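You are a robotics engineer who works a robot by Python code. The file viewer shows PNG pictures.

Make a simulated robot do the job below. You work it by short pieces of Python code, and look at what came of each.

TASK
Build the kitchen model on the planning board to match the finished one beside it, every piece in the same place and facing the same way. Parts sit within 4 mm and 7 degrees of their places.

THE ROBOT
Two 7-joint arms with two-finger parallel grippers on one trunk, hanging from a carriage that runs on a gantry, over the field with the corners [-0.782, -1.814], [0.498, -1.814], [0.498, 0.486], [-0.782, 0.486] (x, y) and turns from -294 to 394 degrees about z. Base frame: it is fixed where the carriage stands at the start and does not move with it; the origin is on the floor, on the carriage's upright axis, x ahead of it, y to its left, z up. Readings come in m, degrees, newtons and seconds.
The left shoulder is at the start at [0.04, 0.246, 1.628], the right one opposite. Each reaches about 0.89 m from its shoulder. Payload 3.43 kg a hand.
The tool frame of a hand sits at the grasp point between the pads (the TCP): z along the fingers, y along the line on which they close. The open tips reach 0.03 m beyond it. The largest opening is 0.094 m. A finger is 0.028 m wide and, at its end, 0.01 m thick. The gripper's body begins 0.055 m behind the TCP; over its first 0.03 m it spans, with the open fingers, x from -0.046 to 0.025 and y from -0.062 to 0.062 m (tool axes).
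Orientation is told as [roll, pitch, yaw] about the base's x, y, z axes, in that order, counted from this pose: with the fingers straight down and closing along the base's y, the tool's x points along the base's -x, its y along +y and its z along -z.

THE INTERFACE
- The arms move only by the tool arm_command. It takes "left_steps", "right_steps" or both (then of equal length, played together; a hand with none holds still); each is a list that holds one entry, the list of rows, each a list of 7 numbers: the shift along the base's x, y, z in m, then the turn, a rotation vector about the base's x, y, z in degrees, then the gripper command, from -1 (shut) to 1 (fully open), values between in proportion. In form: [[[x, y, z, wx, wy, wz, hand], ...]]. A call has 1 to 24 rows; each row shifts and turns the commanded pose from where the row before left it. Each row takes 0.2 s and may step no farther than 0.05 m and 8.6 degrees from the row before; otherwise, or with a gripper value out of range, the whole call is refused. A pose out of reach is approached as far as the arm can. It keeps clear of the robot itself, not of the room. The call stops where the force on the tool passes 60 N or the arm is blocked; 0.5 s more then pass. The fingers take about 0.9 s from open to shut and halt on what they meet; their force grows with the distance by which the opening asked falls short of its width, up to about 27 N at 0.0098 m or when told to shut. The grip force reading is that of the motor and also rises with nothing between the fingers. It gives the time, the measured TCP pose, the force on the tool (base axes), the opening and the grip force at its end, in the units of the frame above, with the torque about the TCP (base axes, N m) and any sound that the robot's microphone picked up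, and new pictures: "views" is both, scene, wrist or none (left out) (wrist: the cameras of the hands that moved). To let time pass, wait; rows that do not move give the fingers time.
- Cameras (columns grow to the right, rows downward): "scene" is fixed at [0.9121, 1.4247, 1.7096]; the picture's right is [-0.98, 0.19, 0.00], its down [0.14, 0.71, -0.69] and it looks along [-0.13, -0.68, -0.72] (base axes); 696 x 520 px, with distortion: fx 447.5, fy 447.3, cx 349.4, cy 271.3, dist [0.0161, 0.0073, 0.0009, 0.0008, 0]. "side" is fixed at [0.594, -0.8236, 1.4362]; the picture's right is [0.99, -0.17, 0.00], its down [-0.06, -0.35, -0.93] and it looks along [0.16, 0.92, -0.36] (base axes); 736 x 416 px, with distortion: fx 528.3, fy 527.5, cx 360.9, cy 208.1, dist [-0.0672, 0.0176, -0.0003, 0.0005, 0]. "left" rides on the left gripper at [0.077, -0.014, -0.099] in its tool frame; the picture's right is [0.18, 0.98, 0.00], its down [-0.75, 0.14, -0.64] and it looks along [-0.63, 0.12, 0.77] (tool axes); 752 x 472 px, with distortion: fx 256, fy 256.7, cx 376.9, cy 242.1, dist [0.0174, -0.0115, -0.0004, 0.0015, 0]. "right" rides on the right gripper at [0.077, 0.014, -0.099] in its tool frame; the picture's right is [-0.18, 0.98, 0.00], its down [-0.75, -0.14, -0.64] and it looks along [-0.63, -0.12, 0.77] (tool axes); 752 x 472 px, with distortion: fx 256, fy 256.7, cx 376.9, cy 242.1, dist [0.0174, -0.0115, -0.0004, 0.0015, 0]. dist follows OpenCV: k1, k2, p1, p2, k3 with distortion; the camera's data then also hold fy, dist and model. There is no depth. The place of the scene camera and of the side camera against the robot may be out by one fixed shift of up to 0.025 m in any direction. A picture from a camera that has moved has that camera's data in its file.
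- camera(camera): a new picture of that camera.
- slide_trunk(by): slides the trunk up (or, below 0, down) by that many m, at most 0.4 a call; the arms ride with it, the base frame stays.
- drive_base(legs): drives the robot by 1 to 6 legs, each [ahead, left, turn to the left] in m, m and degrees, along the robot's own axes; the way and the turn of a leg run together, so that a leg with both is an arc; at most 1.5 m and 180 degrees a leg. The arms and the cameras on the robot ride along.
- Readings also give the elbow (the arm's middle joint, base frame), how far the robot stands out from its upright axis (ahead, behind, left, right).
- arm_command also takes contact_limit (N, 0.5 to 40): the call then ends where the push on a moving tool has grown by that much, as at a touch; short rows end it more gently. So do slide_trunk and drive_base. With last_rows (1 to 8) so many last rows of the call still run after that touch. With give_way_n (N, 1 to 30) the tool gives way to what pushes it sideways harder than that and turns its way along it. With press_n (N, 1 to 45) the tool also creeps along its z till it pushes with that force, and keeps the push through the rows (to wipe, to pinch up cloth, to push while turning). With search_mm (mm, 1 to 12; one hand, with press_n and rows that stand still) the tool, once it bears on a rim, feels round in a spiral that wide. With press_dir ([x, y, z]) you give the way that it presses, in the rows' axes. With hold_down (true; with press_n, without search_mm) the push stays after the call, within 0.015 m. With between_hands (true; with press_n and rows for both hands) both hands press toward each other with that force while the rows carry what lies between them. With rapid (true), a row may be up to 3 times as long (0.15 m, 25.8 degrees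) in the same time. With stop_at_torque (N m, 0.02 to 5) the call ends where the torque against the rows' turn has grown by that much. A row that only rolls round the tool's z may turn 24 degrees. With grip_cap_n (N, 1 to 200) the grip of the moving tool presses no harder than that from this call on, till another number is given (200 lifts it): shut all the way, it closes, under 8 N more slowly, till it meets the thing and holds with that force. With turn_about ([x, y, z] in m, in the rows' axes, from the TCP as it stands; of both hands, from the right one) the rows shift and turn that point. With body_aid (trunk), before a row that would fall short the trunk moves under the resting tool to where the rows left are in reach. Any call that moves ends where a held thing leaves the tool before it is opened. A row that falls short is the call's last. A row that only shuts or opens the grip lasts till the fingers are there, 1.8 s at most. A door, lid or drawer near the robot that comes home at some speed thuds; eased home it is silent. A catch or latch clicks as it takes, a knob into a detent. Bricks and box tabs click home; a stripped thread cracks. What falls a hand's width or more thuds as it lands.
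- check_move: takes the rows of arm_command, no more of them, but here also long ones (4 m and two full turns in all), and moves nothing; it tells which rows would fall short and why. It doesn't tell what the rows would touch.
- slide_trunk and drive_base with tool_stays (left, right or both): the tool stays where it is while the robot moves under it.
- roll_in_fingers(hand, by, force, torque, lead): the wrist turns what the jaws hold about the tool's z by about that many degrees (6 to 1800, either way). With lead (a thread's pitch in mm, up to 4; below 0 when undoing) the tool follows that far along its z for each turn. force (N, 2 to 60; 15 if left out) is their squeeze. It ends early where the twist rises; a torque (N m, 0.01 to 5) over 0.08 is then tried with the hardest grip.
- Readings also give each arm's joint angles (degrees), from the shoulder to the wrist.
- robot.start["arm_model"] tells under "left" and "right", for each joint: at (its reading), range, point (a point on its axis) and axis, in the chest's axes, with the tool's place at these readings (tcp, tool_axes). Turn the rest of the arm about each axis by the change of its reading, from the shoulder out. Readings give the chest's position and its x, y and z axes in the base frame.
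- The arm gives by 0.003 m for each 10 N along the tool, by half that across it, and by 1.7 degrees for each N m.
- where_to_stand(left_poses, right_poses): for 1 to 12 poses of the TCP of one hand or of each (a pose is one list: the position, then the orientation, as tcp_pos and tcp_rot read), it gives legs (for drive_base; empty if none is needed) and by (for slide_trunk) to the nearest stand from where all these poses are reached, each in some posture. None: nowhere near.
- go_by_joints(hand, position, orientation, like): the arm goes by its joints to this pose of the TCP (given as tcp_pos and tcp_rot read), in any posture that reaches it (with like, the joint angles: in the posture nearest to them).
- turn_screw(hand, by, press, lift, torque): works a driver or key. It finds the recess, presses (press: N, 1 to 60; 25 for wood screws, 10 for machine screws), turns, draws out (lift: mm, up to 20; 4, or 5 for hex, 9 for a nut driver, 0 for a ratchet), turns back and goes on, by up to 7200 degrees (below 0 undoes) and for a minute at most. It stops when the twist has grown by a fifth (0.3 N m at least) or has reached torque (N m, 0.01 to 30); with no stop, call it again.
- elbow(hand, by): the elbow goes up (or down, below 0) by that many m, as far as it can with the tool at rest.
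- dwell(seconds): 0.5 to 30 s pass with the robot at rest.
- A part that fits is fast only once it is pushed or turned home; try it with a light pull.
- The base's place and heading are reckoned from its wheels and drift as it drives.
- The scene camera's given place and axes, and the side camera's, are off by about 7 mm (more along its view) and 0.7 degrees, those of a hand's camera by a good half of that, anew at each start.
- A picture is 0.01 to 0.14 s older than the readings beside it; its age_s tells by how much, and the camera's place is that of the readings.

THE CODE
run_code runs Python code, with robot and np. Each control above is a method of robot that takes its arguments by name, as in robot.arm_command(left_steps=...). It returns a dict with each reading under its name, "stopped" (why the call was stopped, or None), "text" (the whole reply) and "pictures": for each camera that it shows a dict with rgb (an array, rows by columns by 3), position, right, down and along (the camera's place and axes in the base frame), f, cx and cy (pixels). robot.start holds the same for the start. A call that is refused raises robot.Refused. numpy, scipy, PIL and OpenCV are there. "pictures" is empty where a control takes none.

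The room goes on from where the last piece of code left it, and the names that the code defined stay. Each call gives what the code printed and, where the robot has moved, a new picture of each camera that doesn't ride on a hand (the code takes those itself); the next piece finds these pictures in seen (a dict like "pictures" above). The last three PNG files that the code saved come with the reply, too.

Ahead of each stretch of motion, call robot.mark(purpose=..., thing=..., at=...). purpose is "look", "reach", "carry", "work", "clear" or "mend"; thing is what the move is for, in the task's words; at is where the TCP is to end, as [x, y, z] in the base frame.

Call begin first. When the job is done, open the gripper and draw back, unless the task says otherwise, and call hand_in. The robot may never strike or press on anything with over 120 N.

Request:
begin()

```text
The code runs in /workdir/runs/start0.
t: 0.0
left_tcp_pos: [0.4909, 0.4308, 1.1523]
left_tcp_rot: [0.0, -0.1, 0.0]
left_ft_force: [-0.4, 0.3, -0.3]
left_ft_torque: [-0.02, 0.0, 0.01]
left_grip_width: 0.0943
left_grip_force: 0.0
left_joint angles: [15.2, 6.9, 19.2, 83.0, 8.1, -99.7, -28.2]
left_elbow: [0.1551, 0.2977, 1.3115]
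right_tcp_pos: [0.4612, -0.0427, 1.1368]
right_tcp_rot: [0.0, 0.0, 0.1]
right_ft_force: [-0.3, -0.3, -0.4]
right_ft_torque: [0.02, 0.02, 0.01]
right_grip_width: 0.094
right_grip_force: 0.1
right_joint angles: [12.0, -5.1, -27.2, 85.3, 7.1, -98.3, 20.7]
right_elbow: [0.1366, -0.203, 1.3061]
trunk travel left (down, up): [-0.781, 0.0]
robot x, y, heading: [0.0031, -0.0012, 0.2]
stands out: [0.543, 0.094, 0.494, 0.308]
chest position: [-0.001, -0.0, 1.6293]
chest axes: [[1.0, 0.0, 0.0], [0.0, 1.0, 0.0], [0.0, 0.0, 1.0]]
at 0 s; pictures: scene, side
```

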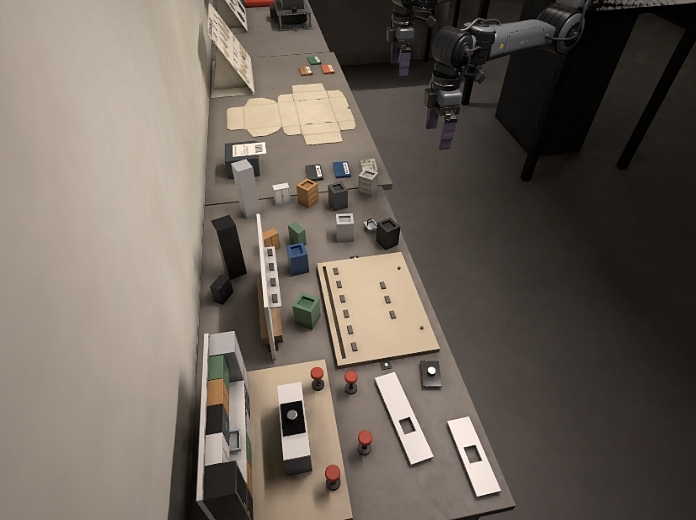

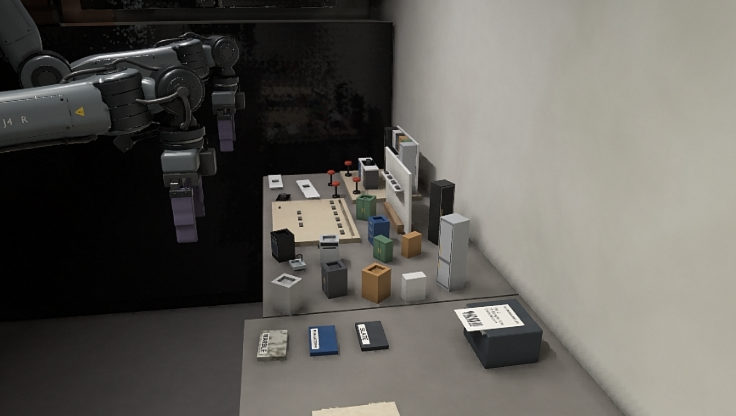

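```python
import cv2, os, json, time
from PIL import Image
print(robot.start.keys())
print(os.getcwd())
pics={}
for c in ['scene','side','left','right']:
    r=robot.camera(camera=c)
    p=r['pictures'][c]
    pics[c]=p
    print(c,{k:v for k,v in p.items() if k!='rgb'})
    Image.fromarray(p['rgb']).save(f'{c}0.png')
def up(img,box,s,name):
    x0,y0,x1,y1=box
    im=cv2.resize(img[y0:y1,x0:x1],None,fx=s,fy=s,interpolation=cv2.INTER_CUBIC)
    Image.fromarray(im).save(name)
up(pics['scene']['rgb'],(180,130,530,520),3,'a.png')
up(pics['left']['rgb'],(0,0,752,472),2,'b.png')
up(pics['right']['rgb'],(0,0,752,472),2,'c.png')
print(robot.start['arm_model'])
```

```text
dict_keys(['stopped', 'text', 't', 'left_tcp_pos', 'left_tcp_rot', 'left_ft_force', 'left_ft_torque', 'left_grip_width', 'left_grip_force', 'left_joint angles', 'left_elbow', 'right_tcp_pos', 'right_tcp_rot', 'right_ft_force', 'right_ft_torque', 'right_grip_width', 'right_grip_force', 'right_joint angles', 'right_elbow', 'trunk travel left (down, up)', 'robot x, y, heading', 'stands out', 'chest position', 'chest axes', 'pictures', 'arm_model'])
/workdir/runs/start0
scene {'position': array([0.9121, 1.4247, 1.7096]), 'right': array([-0.982 ,  0.1889,  0.    ]), 'down': array([ 0.1363,  0.7085, -0.6925]), 'along': array([-0.1308, -0.68  , -0.7214]), 'f': 447.5, 'cx': 349.4, 'cy': 271.3, 'fy': 447.3, 'dist': array([0.0161, 0.0073, 0.0009, 0.0008, 0.    ]), 'model': 'radial', 'age_s': 0.099}
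side {'position': array([ 0.594 , -0.8236,  1.4362]), 'right': array([ 0.9854, -0.1701,  0.    ]), 'down': array([-0.061 , -0.3537, -0.9334]), 'along': array([ 0.1587,  0.9198, -0.3589]), 'f': 528.3, 'cx': 360.9, 'cy': 208.1, 'fy': 527.5, 'dist': array([-0.0672,  0.0176, -0.0003,  0.0005,  0.    ]), 'model': 'radial', 'age_s': 0.111}
left {'position': array([0.4129, 0.4171, 1.2512]), 'right': array([-1.841e-01,  9.829e-01, -7.000e-04]), 'down': array([0.7543, 0.1417, 0.6411]), 'along': array([ 0.6302,  0.1175, -0.7675]), 'f': 256.0, 'cx': 376.9, 'cy': 242.1, 'fy': 256.7, 'dist': array([ 0.0174, -0.0115, -0.0004,  0.0015,  0.    ]), 'model': 'radial', 'age_s': 0.115}
right {'position': array([ 0.3837, -0.0281,  1.2355]), 'right': array([0.184 , 0.9829, 0.001 ]), 'down': array([ 0.7535, -0.1416,  0.642 ]), 'along': array([ 0.6312, -0.1173, -0.7667]), 'f': 256.0, 'cx': 376.9, 'cy': 242.1, 'fy': 256.7, 'dist': array([ 0.0174, -0.0115, -0.0004,  0.0015,  0.    ]), 'model': 'radial', 'age_s': 0.113}
{'left': {'at': [15.19, 6.91, 19.18, 83.02, 8.06, -99.71, -28.24], 'range': [[-66.0, 170.0], [-23.0, 147.0], [-147.0, 147.0], [2.0, 144.0], [-84.0, 84.0], [-115.0, 115.0], [-172.0, 172.0]], 'point': [[0.04, 0.1732, 0.0], [0.04, 0.2462, 0.0], [0.0664, 0.2584, -0.0974], [0.1563, 0.2972, -0.3156], [0.4231, 0.3954, -0.2992], [0.4909, 0.4319, -0.286], [0.4909, 0.4319, -0.341]], 'axis': [[0.0, -1.0, 0.0], [0.9651, 0.0, 0.262], [-0.2601, -0.1204, 0.958], [0.3468, -0.9376, -0.0236], [-0.1486, -0.0798, 0.9857], [0.4732, -0.8809, 0.0], [0.0, 0.0, 1.0]], 'slides': [False, False, False, False, False, False, False], 'tcp': [0.4909, 0.4319, -0.476], 'tool_axes': [[-1.0, -0.0001, 0.0], [-0.0001, 1.0, 0.0], [0.0, 0.0, -1.0]]}, 'right': {'at': [12.0, -5.1, -27.25, 85.3, 7.06, -98.34, 20.68], 'range':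 [[-66.0, 170.0], [-23.0, 147.0], [-147.0, 147.0], [2.0, 144.0], [-84.0, 84.0], [-115.0, 115.0], [-172.0, 172.0]], 'point': [[0.04, -0.1732, 0.0], [0.04, -0.2462, 0.0], [0.061, -0.2371, -0.099], [0.1371, -0.2018, -0.323], [0.389, -0.0695, -0.3132], [0.4614, -0.0422, -0.3019], [0.4614, -0.0422, -0.3569]], 'axis': [[0.0, -1.0, 0.0], [-0.9782, 0.0, -0.2079], [0.2071, 0.0889, -0.9743], [0.4643, -0.8855, 0.0178], [0.1358, 0.0513, -0.9894], [0.3532, -0.9356, 0.0], [0.0001, 0.0, -1.0]], 'slides': [False, False, False, False, False, False, False], 'tcp': [0.4614, -0.0422, -0.4919], 'tool_axes': [[-1.0, 0.0, -0.0001], [0.0, 1.0, 0.0], [0.0001, 0.0, -1.0]]}}
at 0 s; pictures: a.png, b.png, c.png
```

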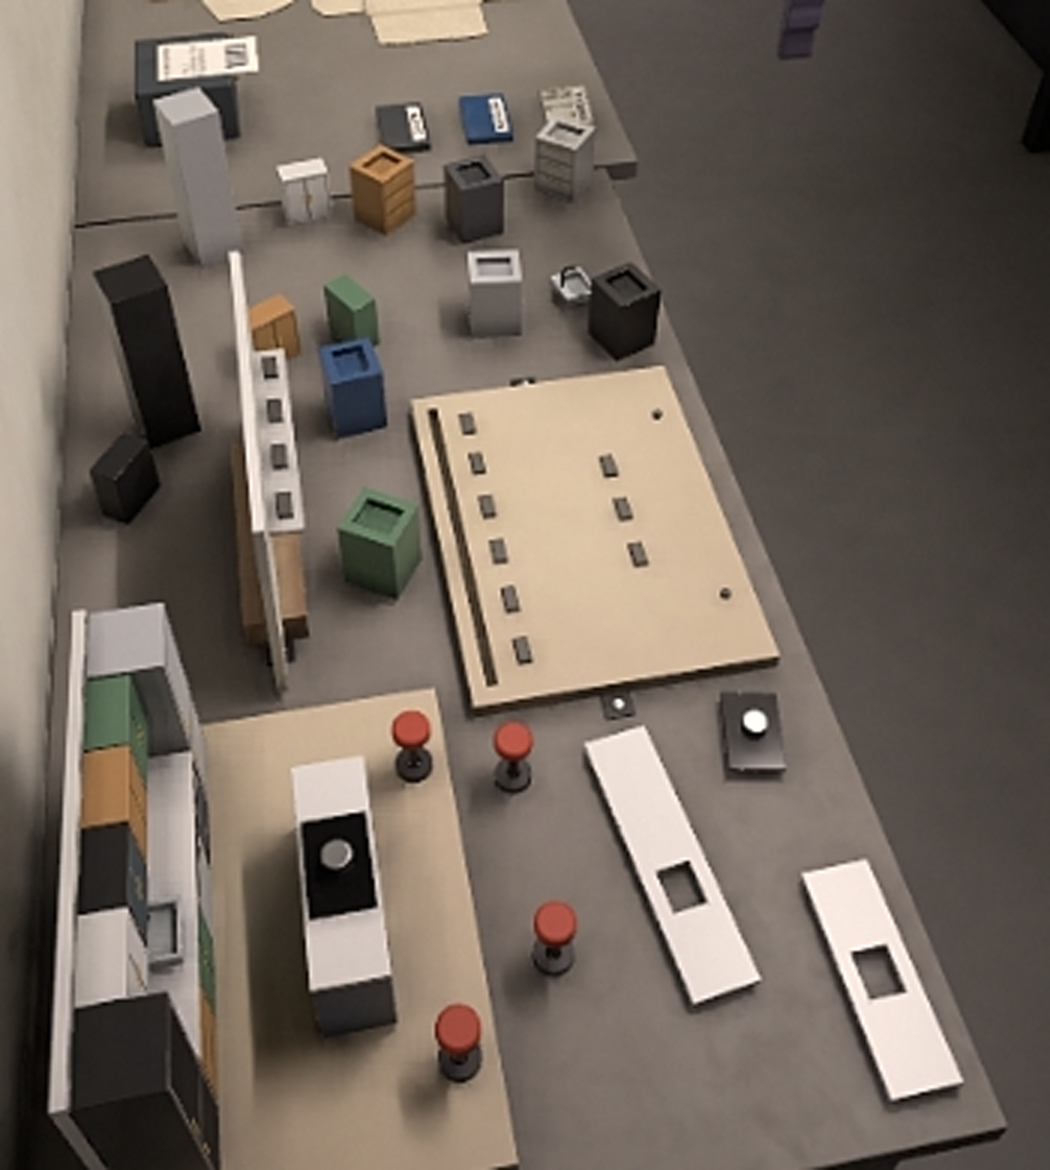

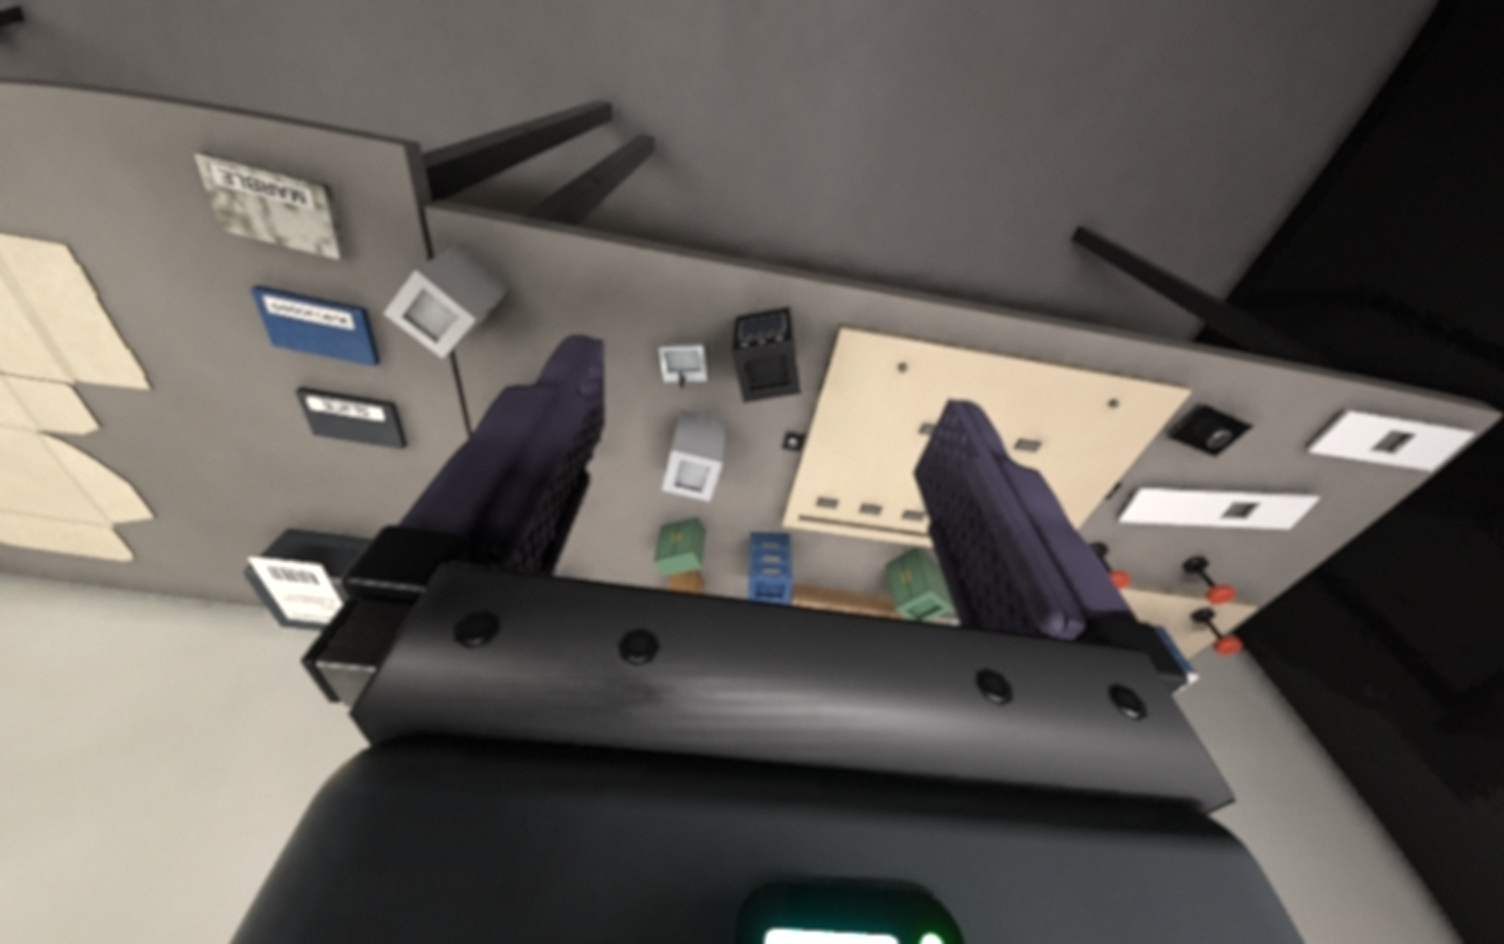

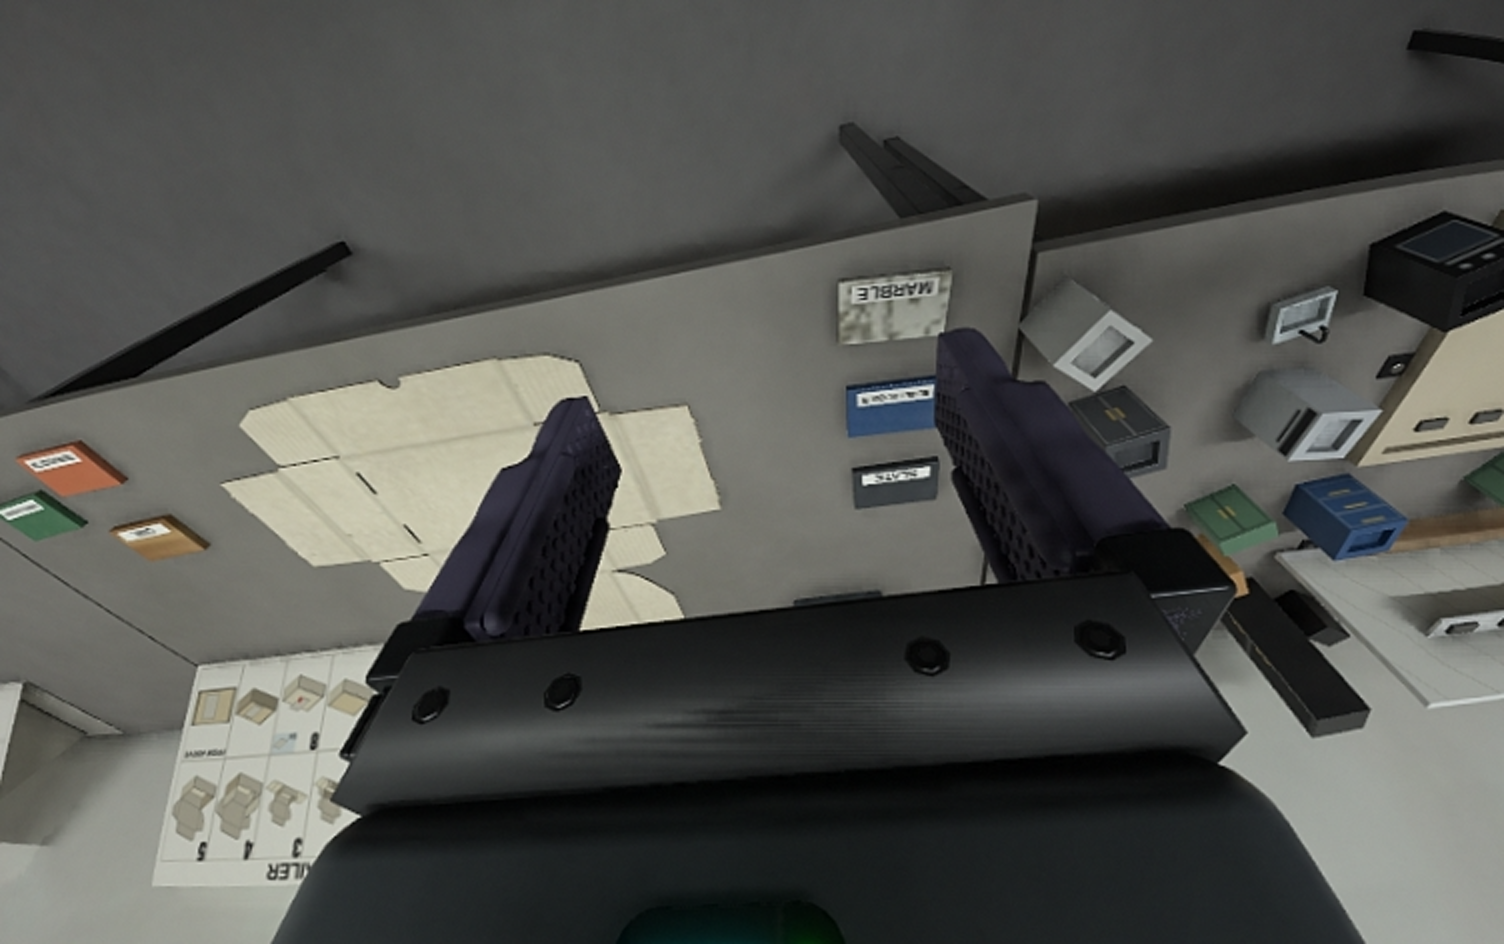

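```python
up(pics['side']['rgb'],(250,110,500,330),6,'a.png')
up(pics['scene']['rgb'],(185,320,375,520),6,'b.png')
up(pics['scene']['rgb'],(195,150,445,380),5,'c.png')
```

```text
at 0 s; pictures: a.png, b.png, c.png
```

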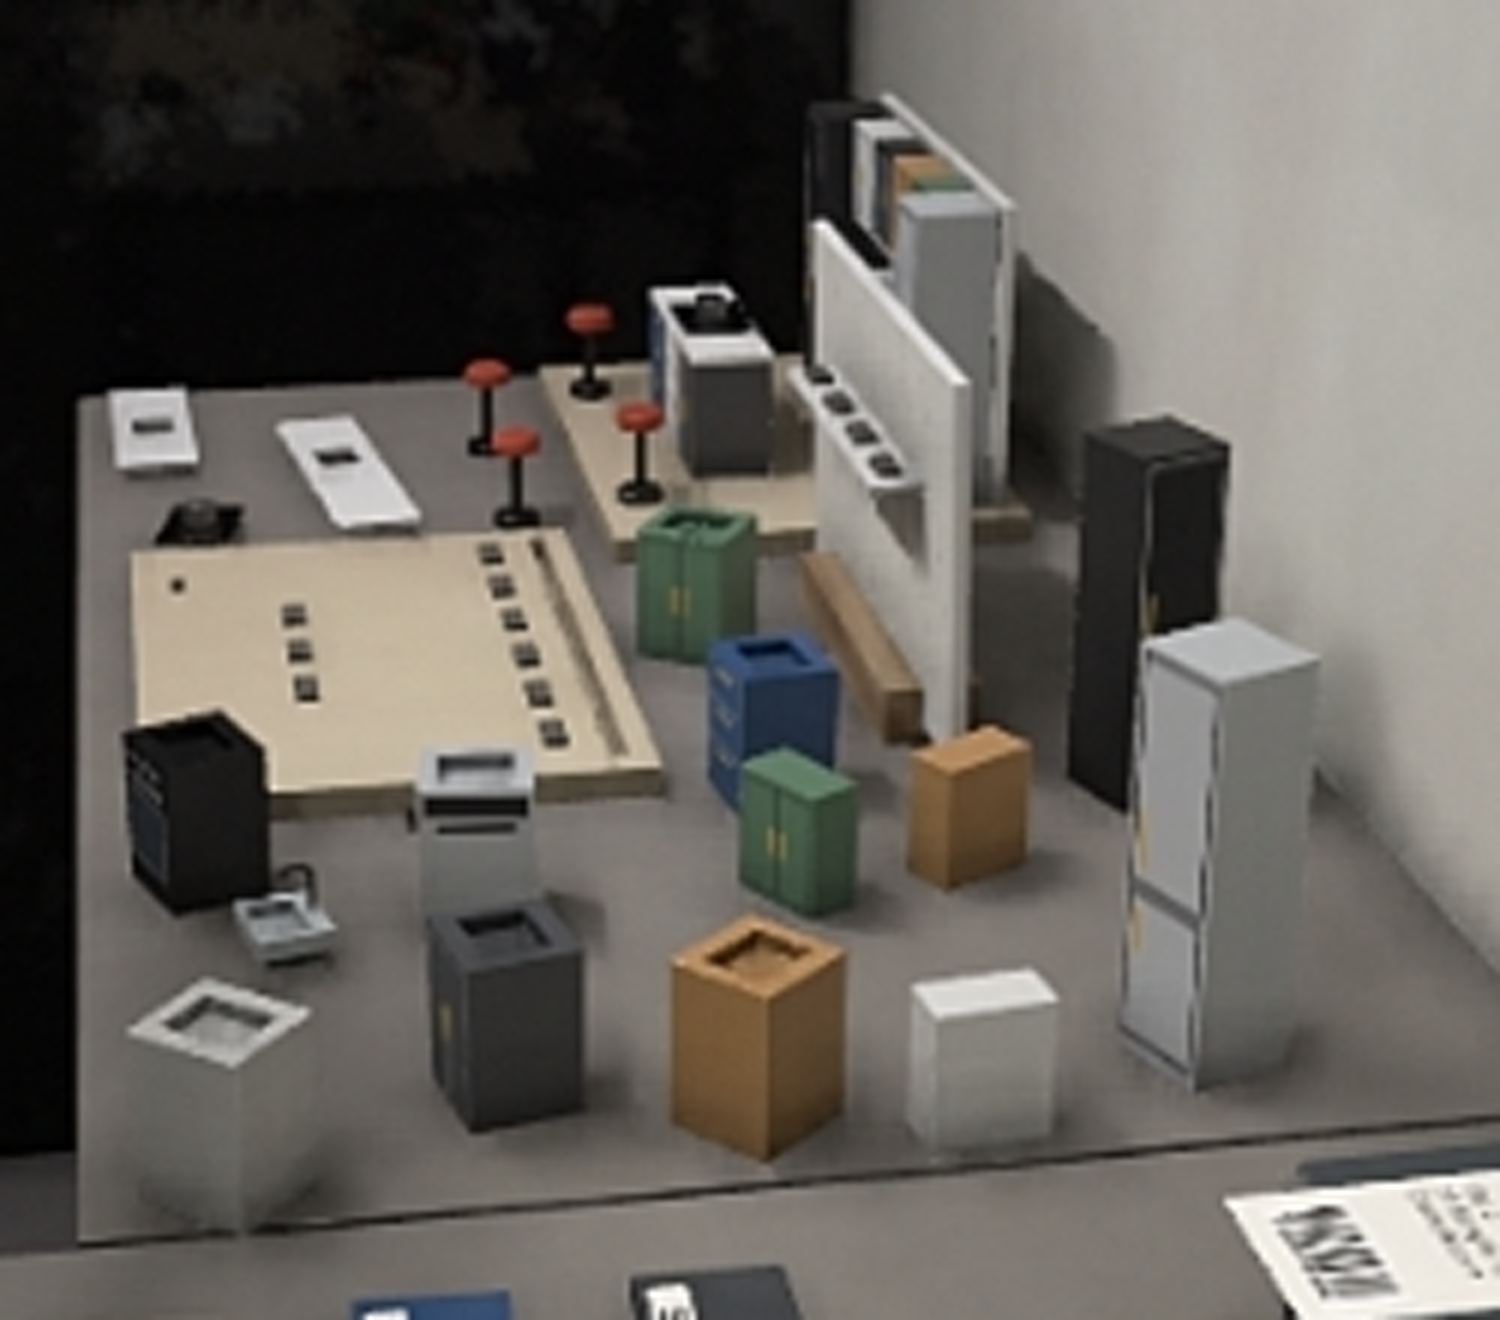

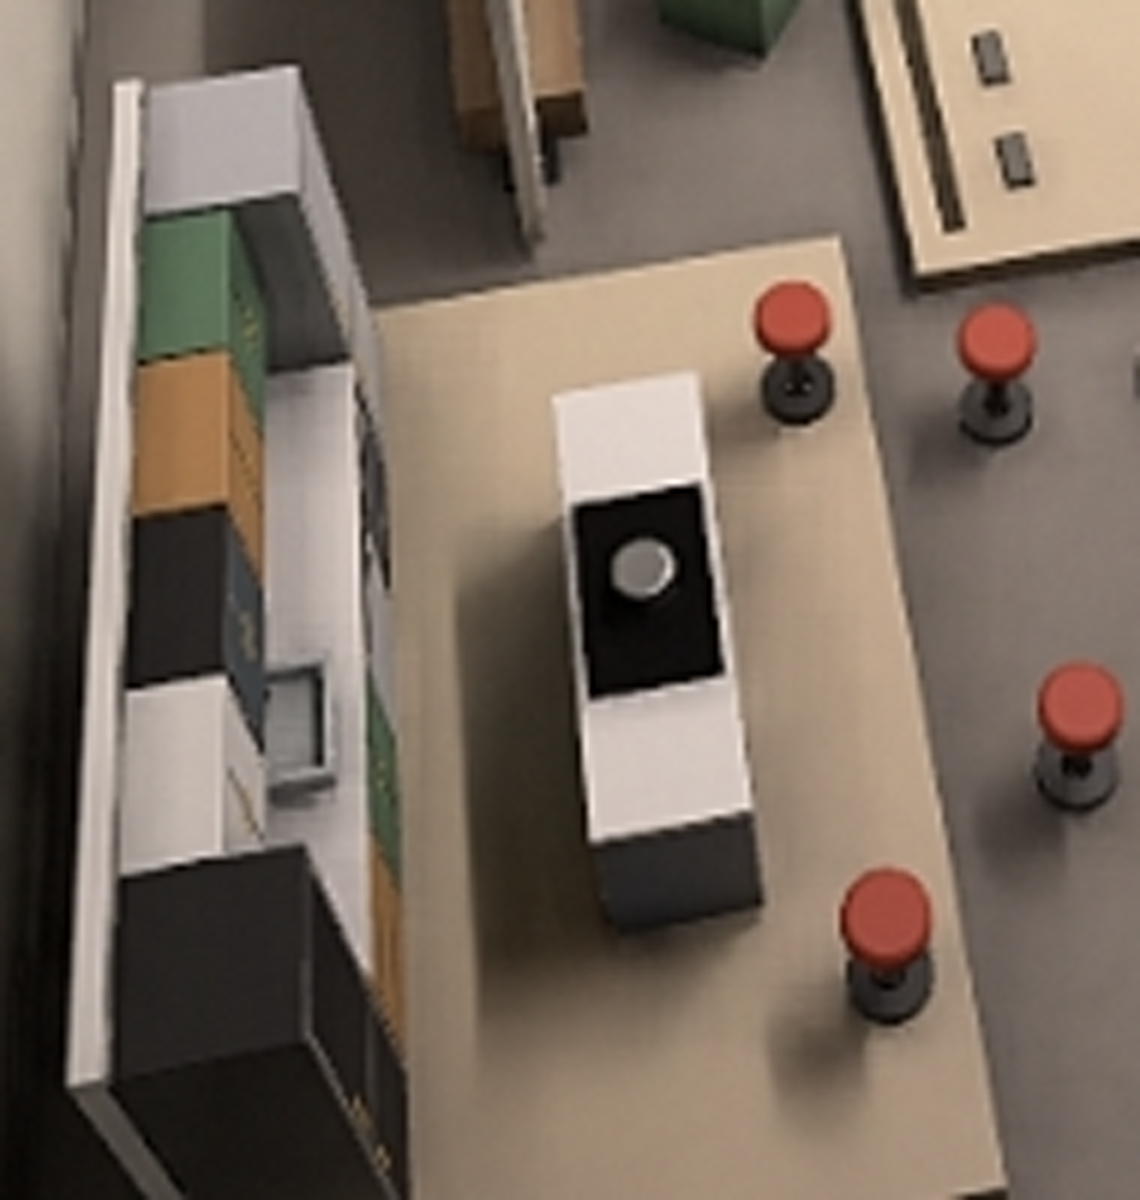

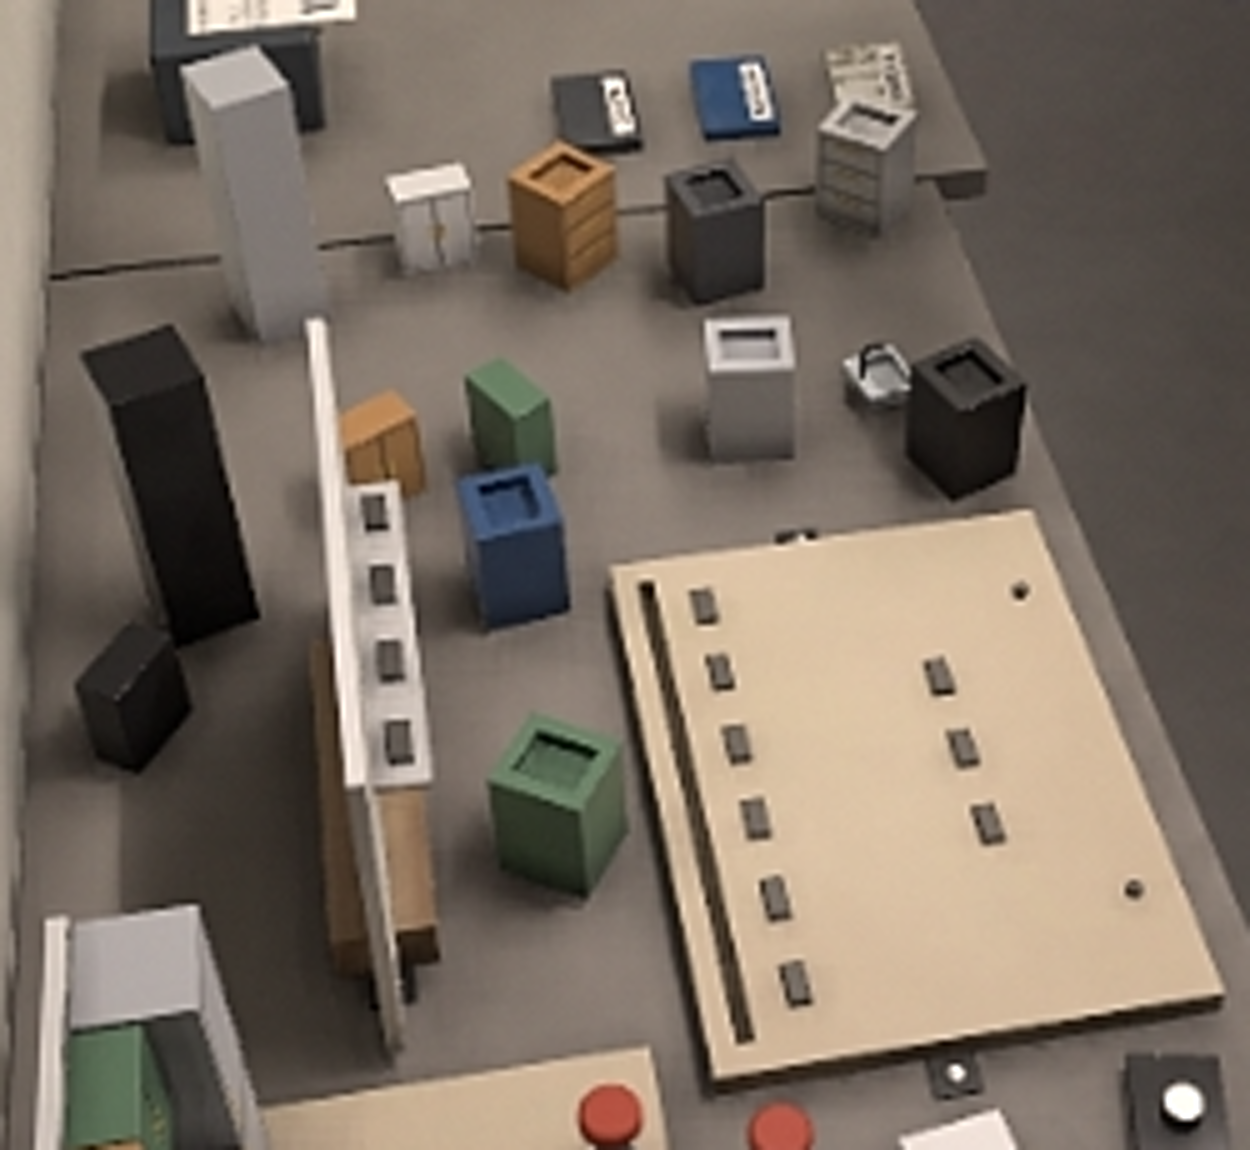

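```python
from scipy.spatial.transform import Rotation as Rot
from scipy.optimize import least_squares
np.set_printoptions(precision=4,suppress=True,linewidth=160)
def camR(p):
    R=np.array([p['right'],p['down'],p['along']],float)
    u,s,vt=np.linalg.svd(R); return u@vt
def Kof(p): return np.array([[p['f'],0,p['cx']],[0,p['fy'],p['cy']],[0,0,1.]])
def proj(p,P):
    P=np.atleast_2d(np.array(P,float))
    Q=(P-p['position'])@camR(p).T
    x=Q[:,0]/Q[:,2]; y=Q[:,1]/Q[:,2]
    k1,k2,p1,p2,k3=p['dist']
    r2=x*x+y*y; rad=1+k1*r2+k2*r2*r2+k3*r2**3
    xd=x*rad+2*p1*x*y+p2*(r2+2*x*x); yd=y*rad+p1*(r2+2*y*y)+2*p2*x*y
    return np.stack([p['f']*xd+p['cx'],p['fy']*yd+p['cy']],1)
def ray(p,uv):
    uv=np.array(uv,float).reshape(-1,1,2)
    n=cv2.undistortPointsIter(uv,Kof(p),np.array(p['dist'],float),None,None,(3,50,1e-10)).reshape(-1,2)
    d=np.c_[n,np.ones(len(n))]@camR(p)
    return d/np.linalg.norm(d,axis=1)[:,None]
def onz(p,uv,z):
    d=ray(p,uv); t=(z-p['position'][2])/d[:,2]
    return p['position']+d*t[:,None]
def tri(obs):
    A=np.zeros((3,3));b=np.zeros(3)
    for p,uv in obs:
        d=ray(p,uv)[0]; M=np.eye(3)-np.outer(d,d); A+=M;b+=M@p['position']
    X=np.linalg.solve(A,b)
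    return X,[np.round(proj(p,X)[0]-uv,1) for p,uv in obs]
def un(uv,o,s): return (np.array(uv,float)+0.5)/s-0.5+np.array(o)
S=lambda uv:(pics['scene'],un(uv,(195,150),5))
D=lambda uv:(pics['side'],un(uv,(250,110),6))
L=lambda uv:(pics['left'],un(uv,(0,0),2))
Rr=lambda uv:(pics['right'],un(uv,(0,0),2))
print('board x+ y-',tri([S((612,566)),D((662,766)),L((783,525)),Rr((1358,464))]))
print('board x+ y- hands',tri([L((783,525)),Rr((1358,464))]))
print('board x+ y- fixed',tri([S((612,566)),D((662,766))]))
print('board x- y+',tri([S((1223,993)),D((133,551)),L((1190,390))]))
print('board x- y-',tri([S((1031,510)),L((840,328))]))
print('board x+ y+',tri([S((713,1077)),D((560,528))]))
print('wall top y-',tri([S((316,320)),D((960,383))]))
print('wall top y+',tri([S((355,783)),D((820,224))]))
print('fridge top',tri([S((238,78)),D((1232,652))]))
print('pantry top',tri([S((146,365)),D((1158,440))]))
print('green base top',tri([S((556,760)),D((698,520))]))
print('green wall top',tri([S((508,388)),D((798,776))]))
```

```text
board x+ y- (array([0.8274, 0.5309, 0.8136]), [array([ 2.1, -0.1]), array([0.9, 1.6]), array([0.7, 0.1]), array([0.6, 2.7])])
board x+ y- hands (array([0.8239, 0.529 , 0.813 ]), [array([ 0.2, -1.2]), array([0.2, 1.3])])
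board x+ y- fixed (array([0.8296, 0.5344, 0.8171]), [array([1.4, 0. ]), array([ 1.4, -0.1])])
board x- y+ (array([0.583 , 0.871 , 0.8159]), [array([ 2.3, -0.4]), array([0.6, 0.9]), array([-0.7,  2. ])])
board x- y- (array([0.585 , 0.526 , 0.8078]), [array([0.6, 0.2]), array([-0.7,  0.8])])
board x+ y+ (array([0.8291, 0.8723, 0.8171]), [array([ 2.3, -0.1]), array([ 1.5, -0. ])])
wall top y- (array([0.9667, 0.5239, 1.0049]), [array([1.7, 0.4]), array([ 1.5, -0.4])])
wall top y+ (array([0.9665, 0.8247, 1.0033]), [array([1.8, 0.2]), array([ 1.1, -0.2])])
fridge top (array([1.0037, 0.2535, 0.9773]), [array([1.1, 0.4]), array([ 1.3, -0.5])])
pantry top (array([1.0565, 0.5084, 0.9773]), [array([1.1, 0.3]), array([ 1. , -0.4])])
green base top (array([0.8801, 0.718 , 0.8738]), [array([1.6, 0. ]), array([ 1.2, -0.1])])
green wall top (array([0.8717, 0.4211, 0.8597]), [array([1.6, 0.1]), array([ 1.8, -0.2])])
at 0 s; pictures: none, as the robot has not moved
```

```python
up(pics['side']['rgb'],(100,20,280,260),5,'a.png')
up(pics['scene']['rgb'],(370,0,600,160),6,'b.png')
AM=robot.start['arm_model']
def fk(hand,q):
    m=AM[hand]; R=np.eye(3); t=np.zeros(3); pts=[]; axs=[]
    for i in range(7):
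        a=np.array(m['axis'][i]); a=a/np.linalg.norm(a); p=np.array(m['point'][i])
        pts.append(R@p+t); axs.append(R@a)
        Ri=Rot.from_rotvec(a*np.radians(q[i]-m['at'][i])).as_matrix()
        t=R@(p-Ri@p)+t; R=R@Ri
    T=np.array(m['tool_axes']).T
    return R@np.array(m['tcp'])+t, R@T, np.array(pts), np.array(axs)
R0=np.diag([-1.,1,-1])
def Rtool(rpy): return Rot.from_euler('xyz',rpy,degrees=True).as_matrix()@R0
def ik(hand,p,R,q0=None,it=80):
    m=AM[hand]; rg=np.array(m['range']); q=np.array(m['at'] if q0 is None else q0,float)
    for k in range(it):
        P,Rm,pts,axs=fk(hand,q)
        e=np.r_[p-P,0.2*Rot.from_matrix(R@Rm.T).as_rotvec()]
        if np.linalg.norm(e)<3e-4: break
        J=np.r_[np.cross(axs,P-pts).T,0.2*axs.T]
        dq=J.T@np.linalg.solve(J@J.T+1e-4*np.eye(6),e)
        dq=np.degrees(dq); dq*=min(1,15/np.abs(dq).max())
        q=np.clip(q+dq,rg[:,0]+2,rg[:,1]-2)
    return q,np.linalg.norm(e),pts
for h in ['left','right']:
    P,Rm,pts,axs=fk(h,AM[h]['at']); print(h,np.linalg.norm(np.diff(pts,axis=0),axis=1))
def tochest(b,p,R):
    Rb=Rot.from_euler('z',b[2],degrees=True).as_matrix()
    return Rb.T@(np.array(p)-[b[0],b[1],1.6293+b[3]]),Rb.T@R
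TR=[((0.60,0.25,0.87),-30),((0.70,0.28,0.87),110),((0.8,0.26,0.87),45),((0.89,0.26,0.88),-90),((1.0,0.25,1.0),20),((0.71,0.4,0.87),170),((0.59,0.44,0.87),105),((0.87,0.54,0.87),95),((0.88,0.72,0.87),150),((1.056,0.51,0.98),110),((1.09,0.62,0.88),45),((0.79,0.77,0.88),90),((0.79,0.82,1.0),0),((0.68,0.75,0.88),90),((0.8,0.7,1.08),0)]
TL=[((0.6,1.13,0.83),-90),((0.72,1.03,0.83),-90),((0.82,1.06,0.87),0),((0.82,0.92,0.87),0),((0.62,0.93,0.84),0),((0.79,0.7,0.91),-90),((0.61,0.58,0.88),0),((0.88,0.72,0.87),-30),((1.09,0.62,0.88),45),((0.966,0.675,1.01),-90)]
for b in [(0.3,0.486,0,-0.25),(0.4,0.486,0,-0.2),(0.45,0.486,0,-0.2),(0.4,0.486,20,-0.2),(0.45,0.486,20,-0.2),(0.45,0.486,20,-0.25),(0.45,0.486,30,-0.2),(0.498,0.486,25,-0.15),(0.498,0.486,25,-0.2)]:
    out=[]
    for h,TT in (('right',TR),('left',TL)):
        s=''
        for p,yaw in TT:
            pc,Rc=tochest(b,p,Rtool([0,0,yaw])); q,e,pts=ik(h,pc,Rc)
            s+=('%3d '%q[3]) if e<1e-3 else ' XX '
        out.append(s)
    print(b,out)
```

```text
left [0.073  0.1016 0.2392 0.2848 0.0781 0.055 ]
right [0.073  0.1016 0.2392 0.2847 0.0782 0.055 ]
(0.3, 0.486, 0, -0.25) ['118 100  83  57  34  88 108  27  XX  XX  XX  XX  XX  XX  XX ', ' 69  68  48  70 101  91 112  63  XX  51 ']
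(0.4, 0.486, 0, -0.2) ['120 107  95  76  69  96 110  55  XX  XX  XX  XX  XX  XX  XX ', ' 70  76  65  83 104 102 115  80  XX  78 ']
(0.45, 0.486, 0, -0.2) ['123 113 103  87  83 103 113  67  XX  31  XX  XX  XX  XX  XX ', ' 74  82  74  92 107 110 118  90  XX  91 ']
(0.4, 0.486, 20, -0.2) ['125 117 107  93  91 109 117  78  24  53  XX  42  XX  65  XX ', ' 59  60  39  64  94  86 106  57  XX  49 ']
(0.45, 0.486, 20, -0.2) ['126 121 113 101 101 114 119  86  42  69  XX  51  XX  69  XX ', ' 66  69  56  76 100  96 112  72  XX  68 ']
(0.45, 0.486, 20, -0.25) ['135 131 122 109  XX 124 127  94  54  76  22  62  XX  77  XX ', ' 76  79  66  85 109 103 120  80  XX  73 ']
(0.45, 0.486, 30, -0.2) [' XX 123 117 106 108 119 121  94  57  81  36  64  69  76  XX ', ' 57  59  39  65  94  88 108  60  XX  XX ']
(0.498, 0.486, 25, -0.15) [' XX 115 110 102 107 111 110  87  46  79  23  51  XX  64  XX ', ' 55  61  49  71  92  92 105  68  XX  69 ']
(0.498, 0.486, 25, -0.2) [' XX 125 120 110 113 120 119  96  59  86  45  63  XX  74  XX ', ' 67  73  61  81 102 101 115  78  XX  76 ']
at 0 s; pictures: a.png, b.png
```

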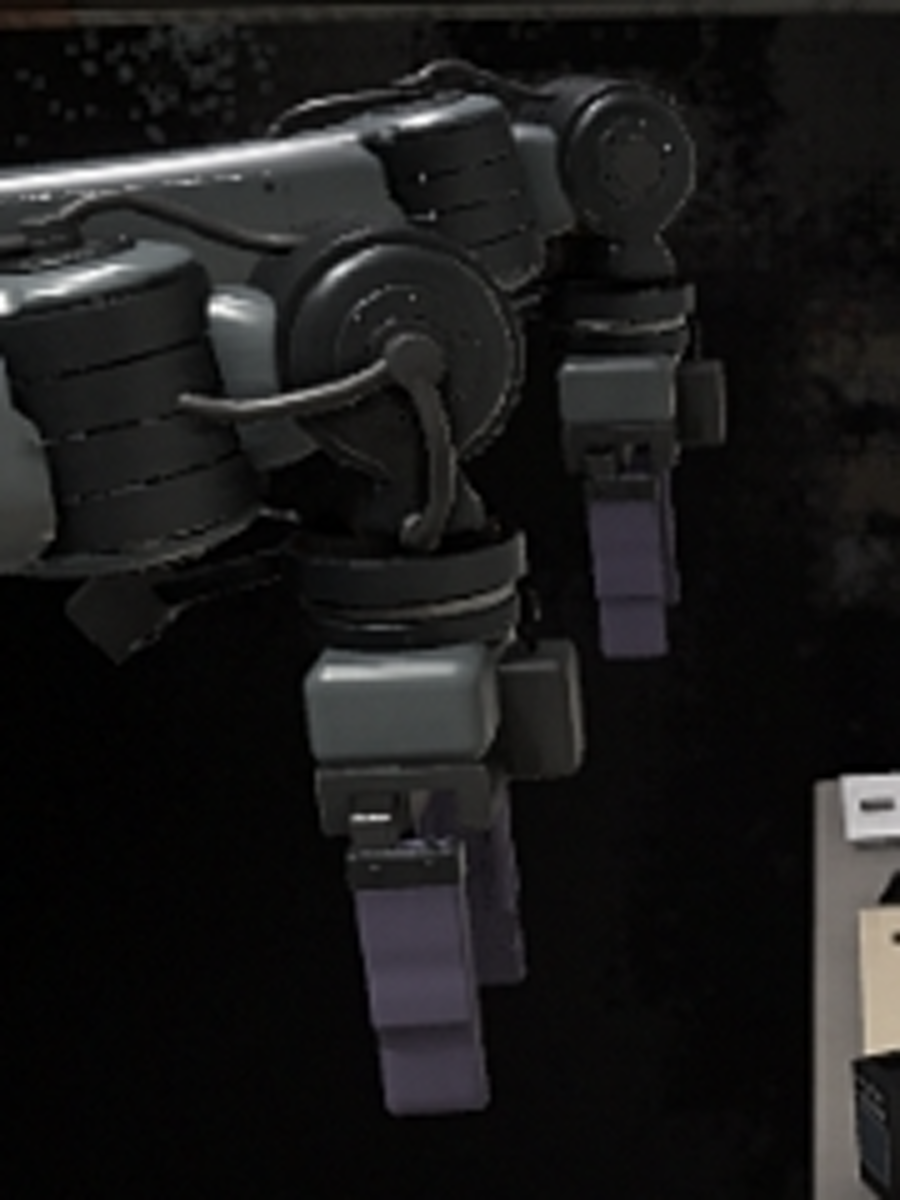

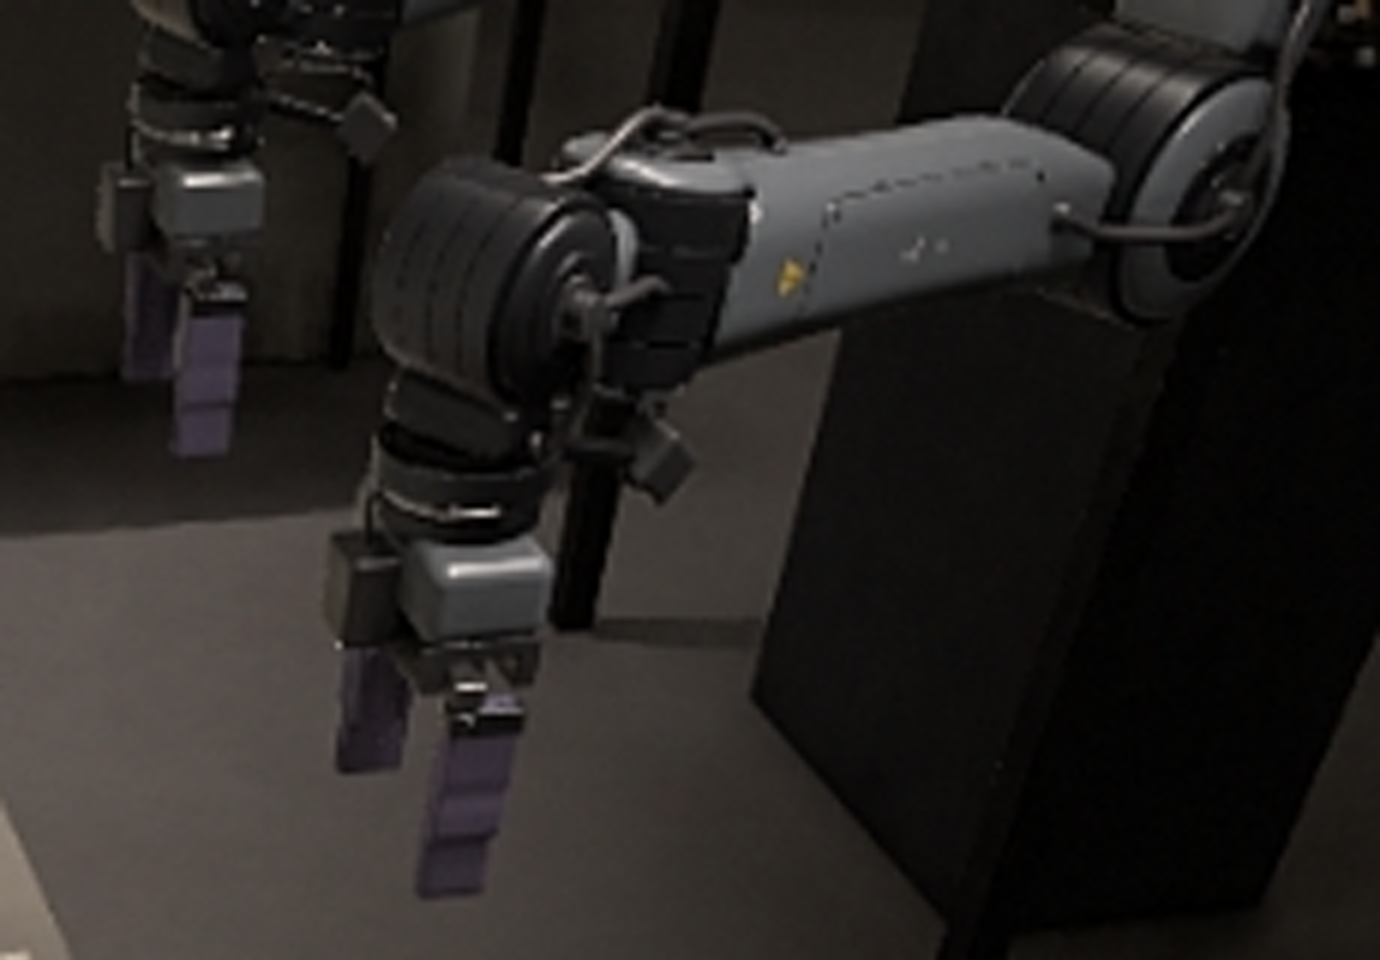

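```python
tops={'wd':([(820,125),(853,98),(914,114),(884,150)],0.8738),
'dg':([(665,178),(730,162),(762,197),(692,212)],0.8738),
'od':([(510,178),(560,141),(616,166),(567,203)],0.8738),
'dw':([(704,319),(790,316),(795,362),(708,366)],0.8738),
'ov':([(910,368),(973,338),(1026,377),(961,411)],0.8738),
'bl':([(458,477),(539,463),(560,521),(476,535)],0.8738),
'gb':([(535,713),(623,738),(582,810),(489,783)],0.8738),
'fr':([(184,70),(256,46),(290,85),(214,110)],0.9773),
'pa':([(82,353),(170,324),(203,374),(112,404)],0.9773),
'ww':([(386,179),(460,163),(472,187),(396,203)],0.8597),
'gw':([(466,374),(503,359),(551,400),(514,418)],0.8597),
'bw':([(137,620),(168,638),(107,708),(76,686)],0.8597)}
for k,(c,z) in tops.items():
    P=onz(pics['scene'],[un(u,(195,150),5) for u in c],z); E=np.roll(P,-1,0)-P
    print(k,P.mean(0),np.linalg.norm(E,axis=1),np.round(np.degrees(np.arctan2(E[:,1],E[:,0])),0))
print('od bottom',tri([S((568,289)),D((765,1160))]))
print('od top ctr',tri([S((563,172)),D((758,955))]))
print('ww top ctr',tri([S((428,183)),D((985,993))]))
st=[(704,605),(720,671),(737,744),(756,819),(775,898),(795,983),(938,676),(962,748),(988,823),(1020,590),(1133,888)]
print(onz(pics['scene'],[un(u,(195,150),5) for u in st],0.8195))
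print('slot',onz(pics['scene'],[un(u,(195,150),5) for u in [(640,581),(654,581),(735,1042),(754,1040)]],0.817))
for a,b in [((375,511),(885,463)),((382,584),(862,433)),((390,660),(840,403)),((399,741),(818,375)),((398,482),(872,488)),((430,777),(790,372))]:
    print('shelf',tri([S(a),D(b)]))
S2=lambda uv:(pics['scene'],un(uv,(185,320),6))
print('ref wall top y-',tri([S2((128,82)),D((1010,205))]))
print('ref wall top y+',tri([S2((88,1085)),D((886,96))]))
print('ref fridge top front y-',tri([S2((297,66)),D((912,222))]))
print('ref green top front y-',tri([S2((230,210)),D((925,190))]))
print('ref island top y- x-',tri([S2((695,372)),D((690,360))]))
print('ref island top y- x+',tri([S2((553,398)),D((770,356))]))
print('ref island top y+ x-',tri([S2((752,812)),D((650,290))]))
print('ref stool',tri([S2((793,315)),D((639,412))]),tri([S2((886,913)),D((590,314))]))
print('stool',tri([S2((996,338)),D((516,437))]),tri([S2((1080,703)),D((486,370))]))
print('ref board x-,y-',tri([S2((838,237)),D((614,543))]))
print('ref pot',tri([S2((643,567)),D((712,300))]))
```

```text
wd [0.617  0.2146 0.8738] [0.0384 0.0438 0.0459 0.0496] [-136.  144.   52.  -46.]
dg [0.7291 0.2668 0.8738] [0.0446 0.043  0.0464 0.0403] [-168.  108.    9.  -74.]
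od [0.8195 0.2326 0.8738] [0.05   0.0467 0.049  0.0463] [-136.  133.   43.  -46.]
dw [0.7337 0.4206 0.8738] [0.0509 0.0423 0.0504 0.0431] [172.  83.  -7. -97.]
ov [0.6157 0.4734 0.8738] [0.0467 0.0451 0.049  0.0465] [-155.  118.   26.  -65.]
bl [0.8867 0.5283 0.8738] [0.0451 0.0484 0.0455 0.0477] [-176.   97.    3.  -84.]
gb [0.8833 0.7175 0.8738] [0.0473 0.0483 0.0487 0.0485] [ 149.   58.  -31. -124.]
fr [1.0077 0.2503 0.9773] [0.0462 0.0493 0.0475 0.0483] [-157.  112.   22.  -70.]
pa [1.0613 0.5047 0.9773] [0.0466 0.0465 0.0471 0.0458] [-161.  110.   18.  -70.]
ww [0.9046 0.2083 0.8597] [0.0493 0.0283 0.0499 0.0277] [-170.  100.    9.  -81.]
gw [0.8761 0.4193 0.8597] [0.0246 0.048  0.0255 0.0499] [-157.  119.   27.  -62.]
bw [1.0943 0.598  0.8597] [0.0227 0.0529 0.024  0.0512] [ 134.   55.  -49. -126.]
od bottom (array([0.8191, 0.2343, 0.7809]), [array([1.1, 0.1]), array([ 1.6, -0.2])])
od top ctr (array([0.8155, 0.2327, 0.8729]), [array([1.3, 0.1]), array([ 1.9, -0.2])])
ww top ctr (array([0.9003, 0.2116, 0.8604]), [array([1.5, 0.3]), array([ 2.1, -0.4])])
[[0.7882 0.5758 0.8195]
 [0.788  0.6259 0.8195]
 [0.7881 0.6782 0.8195]
 [0.7875 0.7289 0.8195]
 [0.7874 0.7791 0.8195]
 [0.7875 0.8297 0.8195]
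 [0.6739 0.6515 0.8195]
 [0.6737 0.703  0.8195]
 [0.673  0.7535 0.8195]
 [0.6138 0.5975 0.8195]
 [0.6134 0.8062 0.8195]]
slot [[0.8199 0.5482 0.817 ]
 [0.8122 0.5497 0.817 ]
 [0.821  0.8549 0.817 ]
 [0.8121 0.8555 0.817 ]]
shelf (array([0.9508, 0.5991, 0.9416]), [array([1.6, 0.2]), array([ 1.4, -0.3])])
shelf (array([0.951 , 0.6496, 0.9406]), [array([1.7, 0.2]), array([ 1.3, -0.3])])
shelf (array([0.9509, 0.7   , 0.9405]), [array([1.7, 0.2]), array([ 1.2, -0.2])])
shelf (array([0.9504, 0.7503, 0.9404]), [array([1.8, 0.2]), array([ 1.2, -0.2])])
shelf (array([0.9385, 0.5753, 0.9375]), [array([1.5, 0.2]), array([ 1.3, -0.3])])
shelf (array([0.9391, 0.7704, 0.9364]), [array([1.6, 0.1]), array([ 1.1, -0.2])])
ref wall top y- (array([1.0851, 0.8671, 0.9989]), [array([1.6, 0.3]), array([ 0.9, -0.3])])
ref wall top y+ (array([1.0858, 1.1711, 0.9967]), [array([2. , 0.1]), array([ 0.7, -0.2])])
ref fridge top front y- (array([1.0304, 0.8664, 0.992 ]), [array([2.8, 0.4]), array([ 1.5, -0.4])])
ref green top front y- (array([1.0512, 0.9216, 0.9962]), [array([2.7, 0.4]), array([ 1.4, -0.4])])
ref island top y- x- (array([0.9168, 0.9435, 0.8925]), [array([2.3, 0. ]), array([ 1.3, -0.1])])
ref island top y- x+ (array([0.9651, 0.9443, 0.8925]), [array([2.3, 0.1]), array([ 1.3, -0.2])])
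ref island top y+ x- (array([0.9175, 1.0947, 0.8935]), [array([ 2.2, -0. ]), array([ 1. , -0.1])])
ref stool (array([0.8809, 0.9146, 0.8711]), [array([ 1.9, -0. ]), array([ 1.1, -0.1])]) (array([0.8824, 1.1231, 0.8712]), [array([ 1.8, -0.1]), array([ 0.9, -0. ])])
stool (array([0.81  , 0.9277, 0.8551]), [array([ 1.8, -0.1]), array([1.1, 0. ])]) (array([0.8086, 1.0641, 0.8549]), [array([ 2.1, -0.2]), array([1.1, 0. ])])
ref board x-,y- (array([0.8564, 0.8494, 0.8147]), [array([ 2., -0.]), array([ 1.4, -0.1])])
ref pot (array([0.9422, 1.0175, 0.9073]), [array([1.6, 0. ]), array([ 0.8, -0.1])])
at 0 s; pictures: none, as the robot has not moved
```

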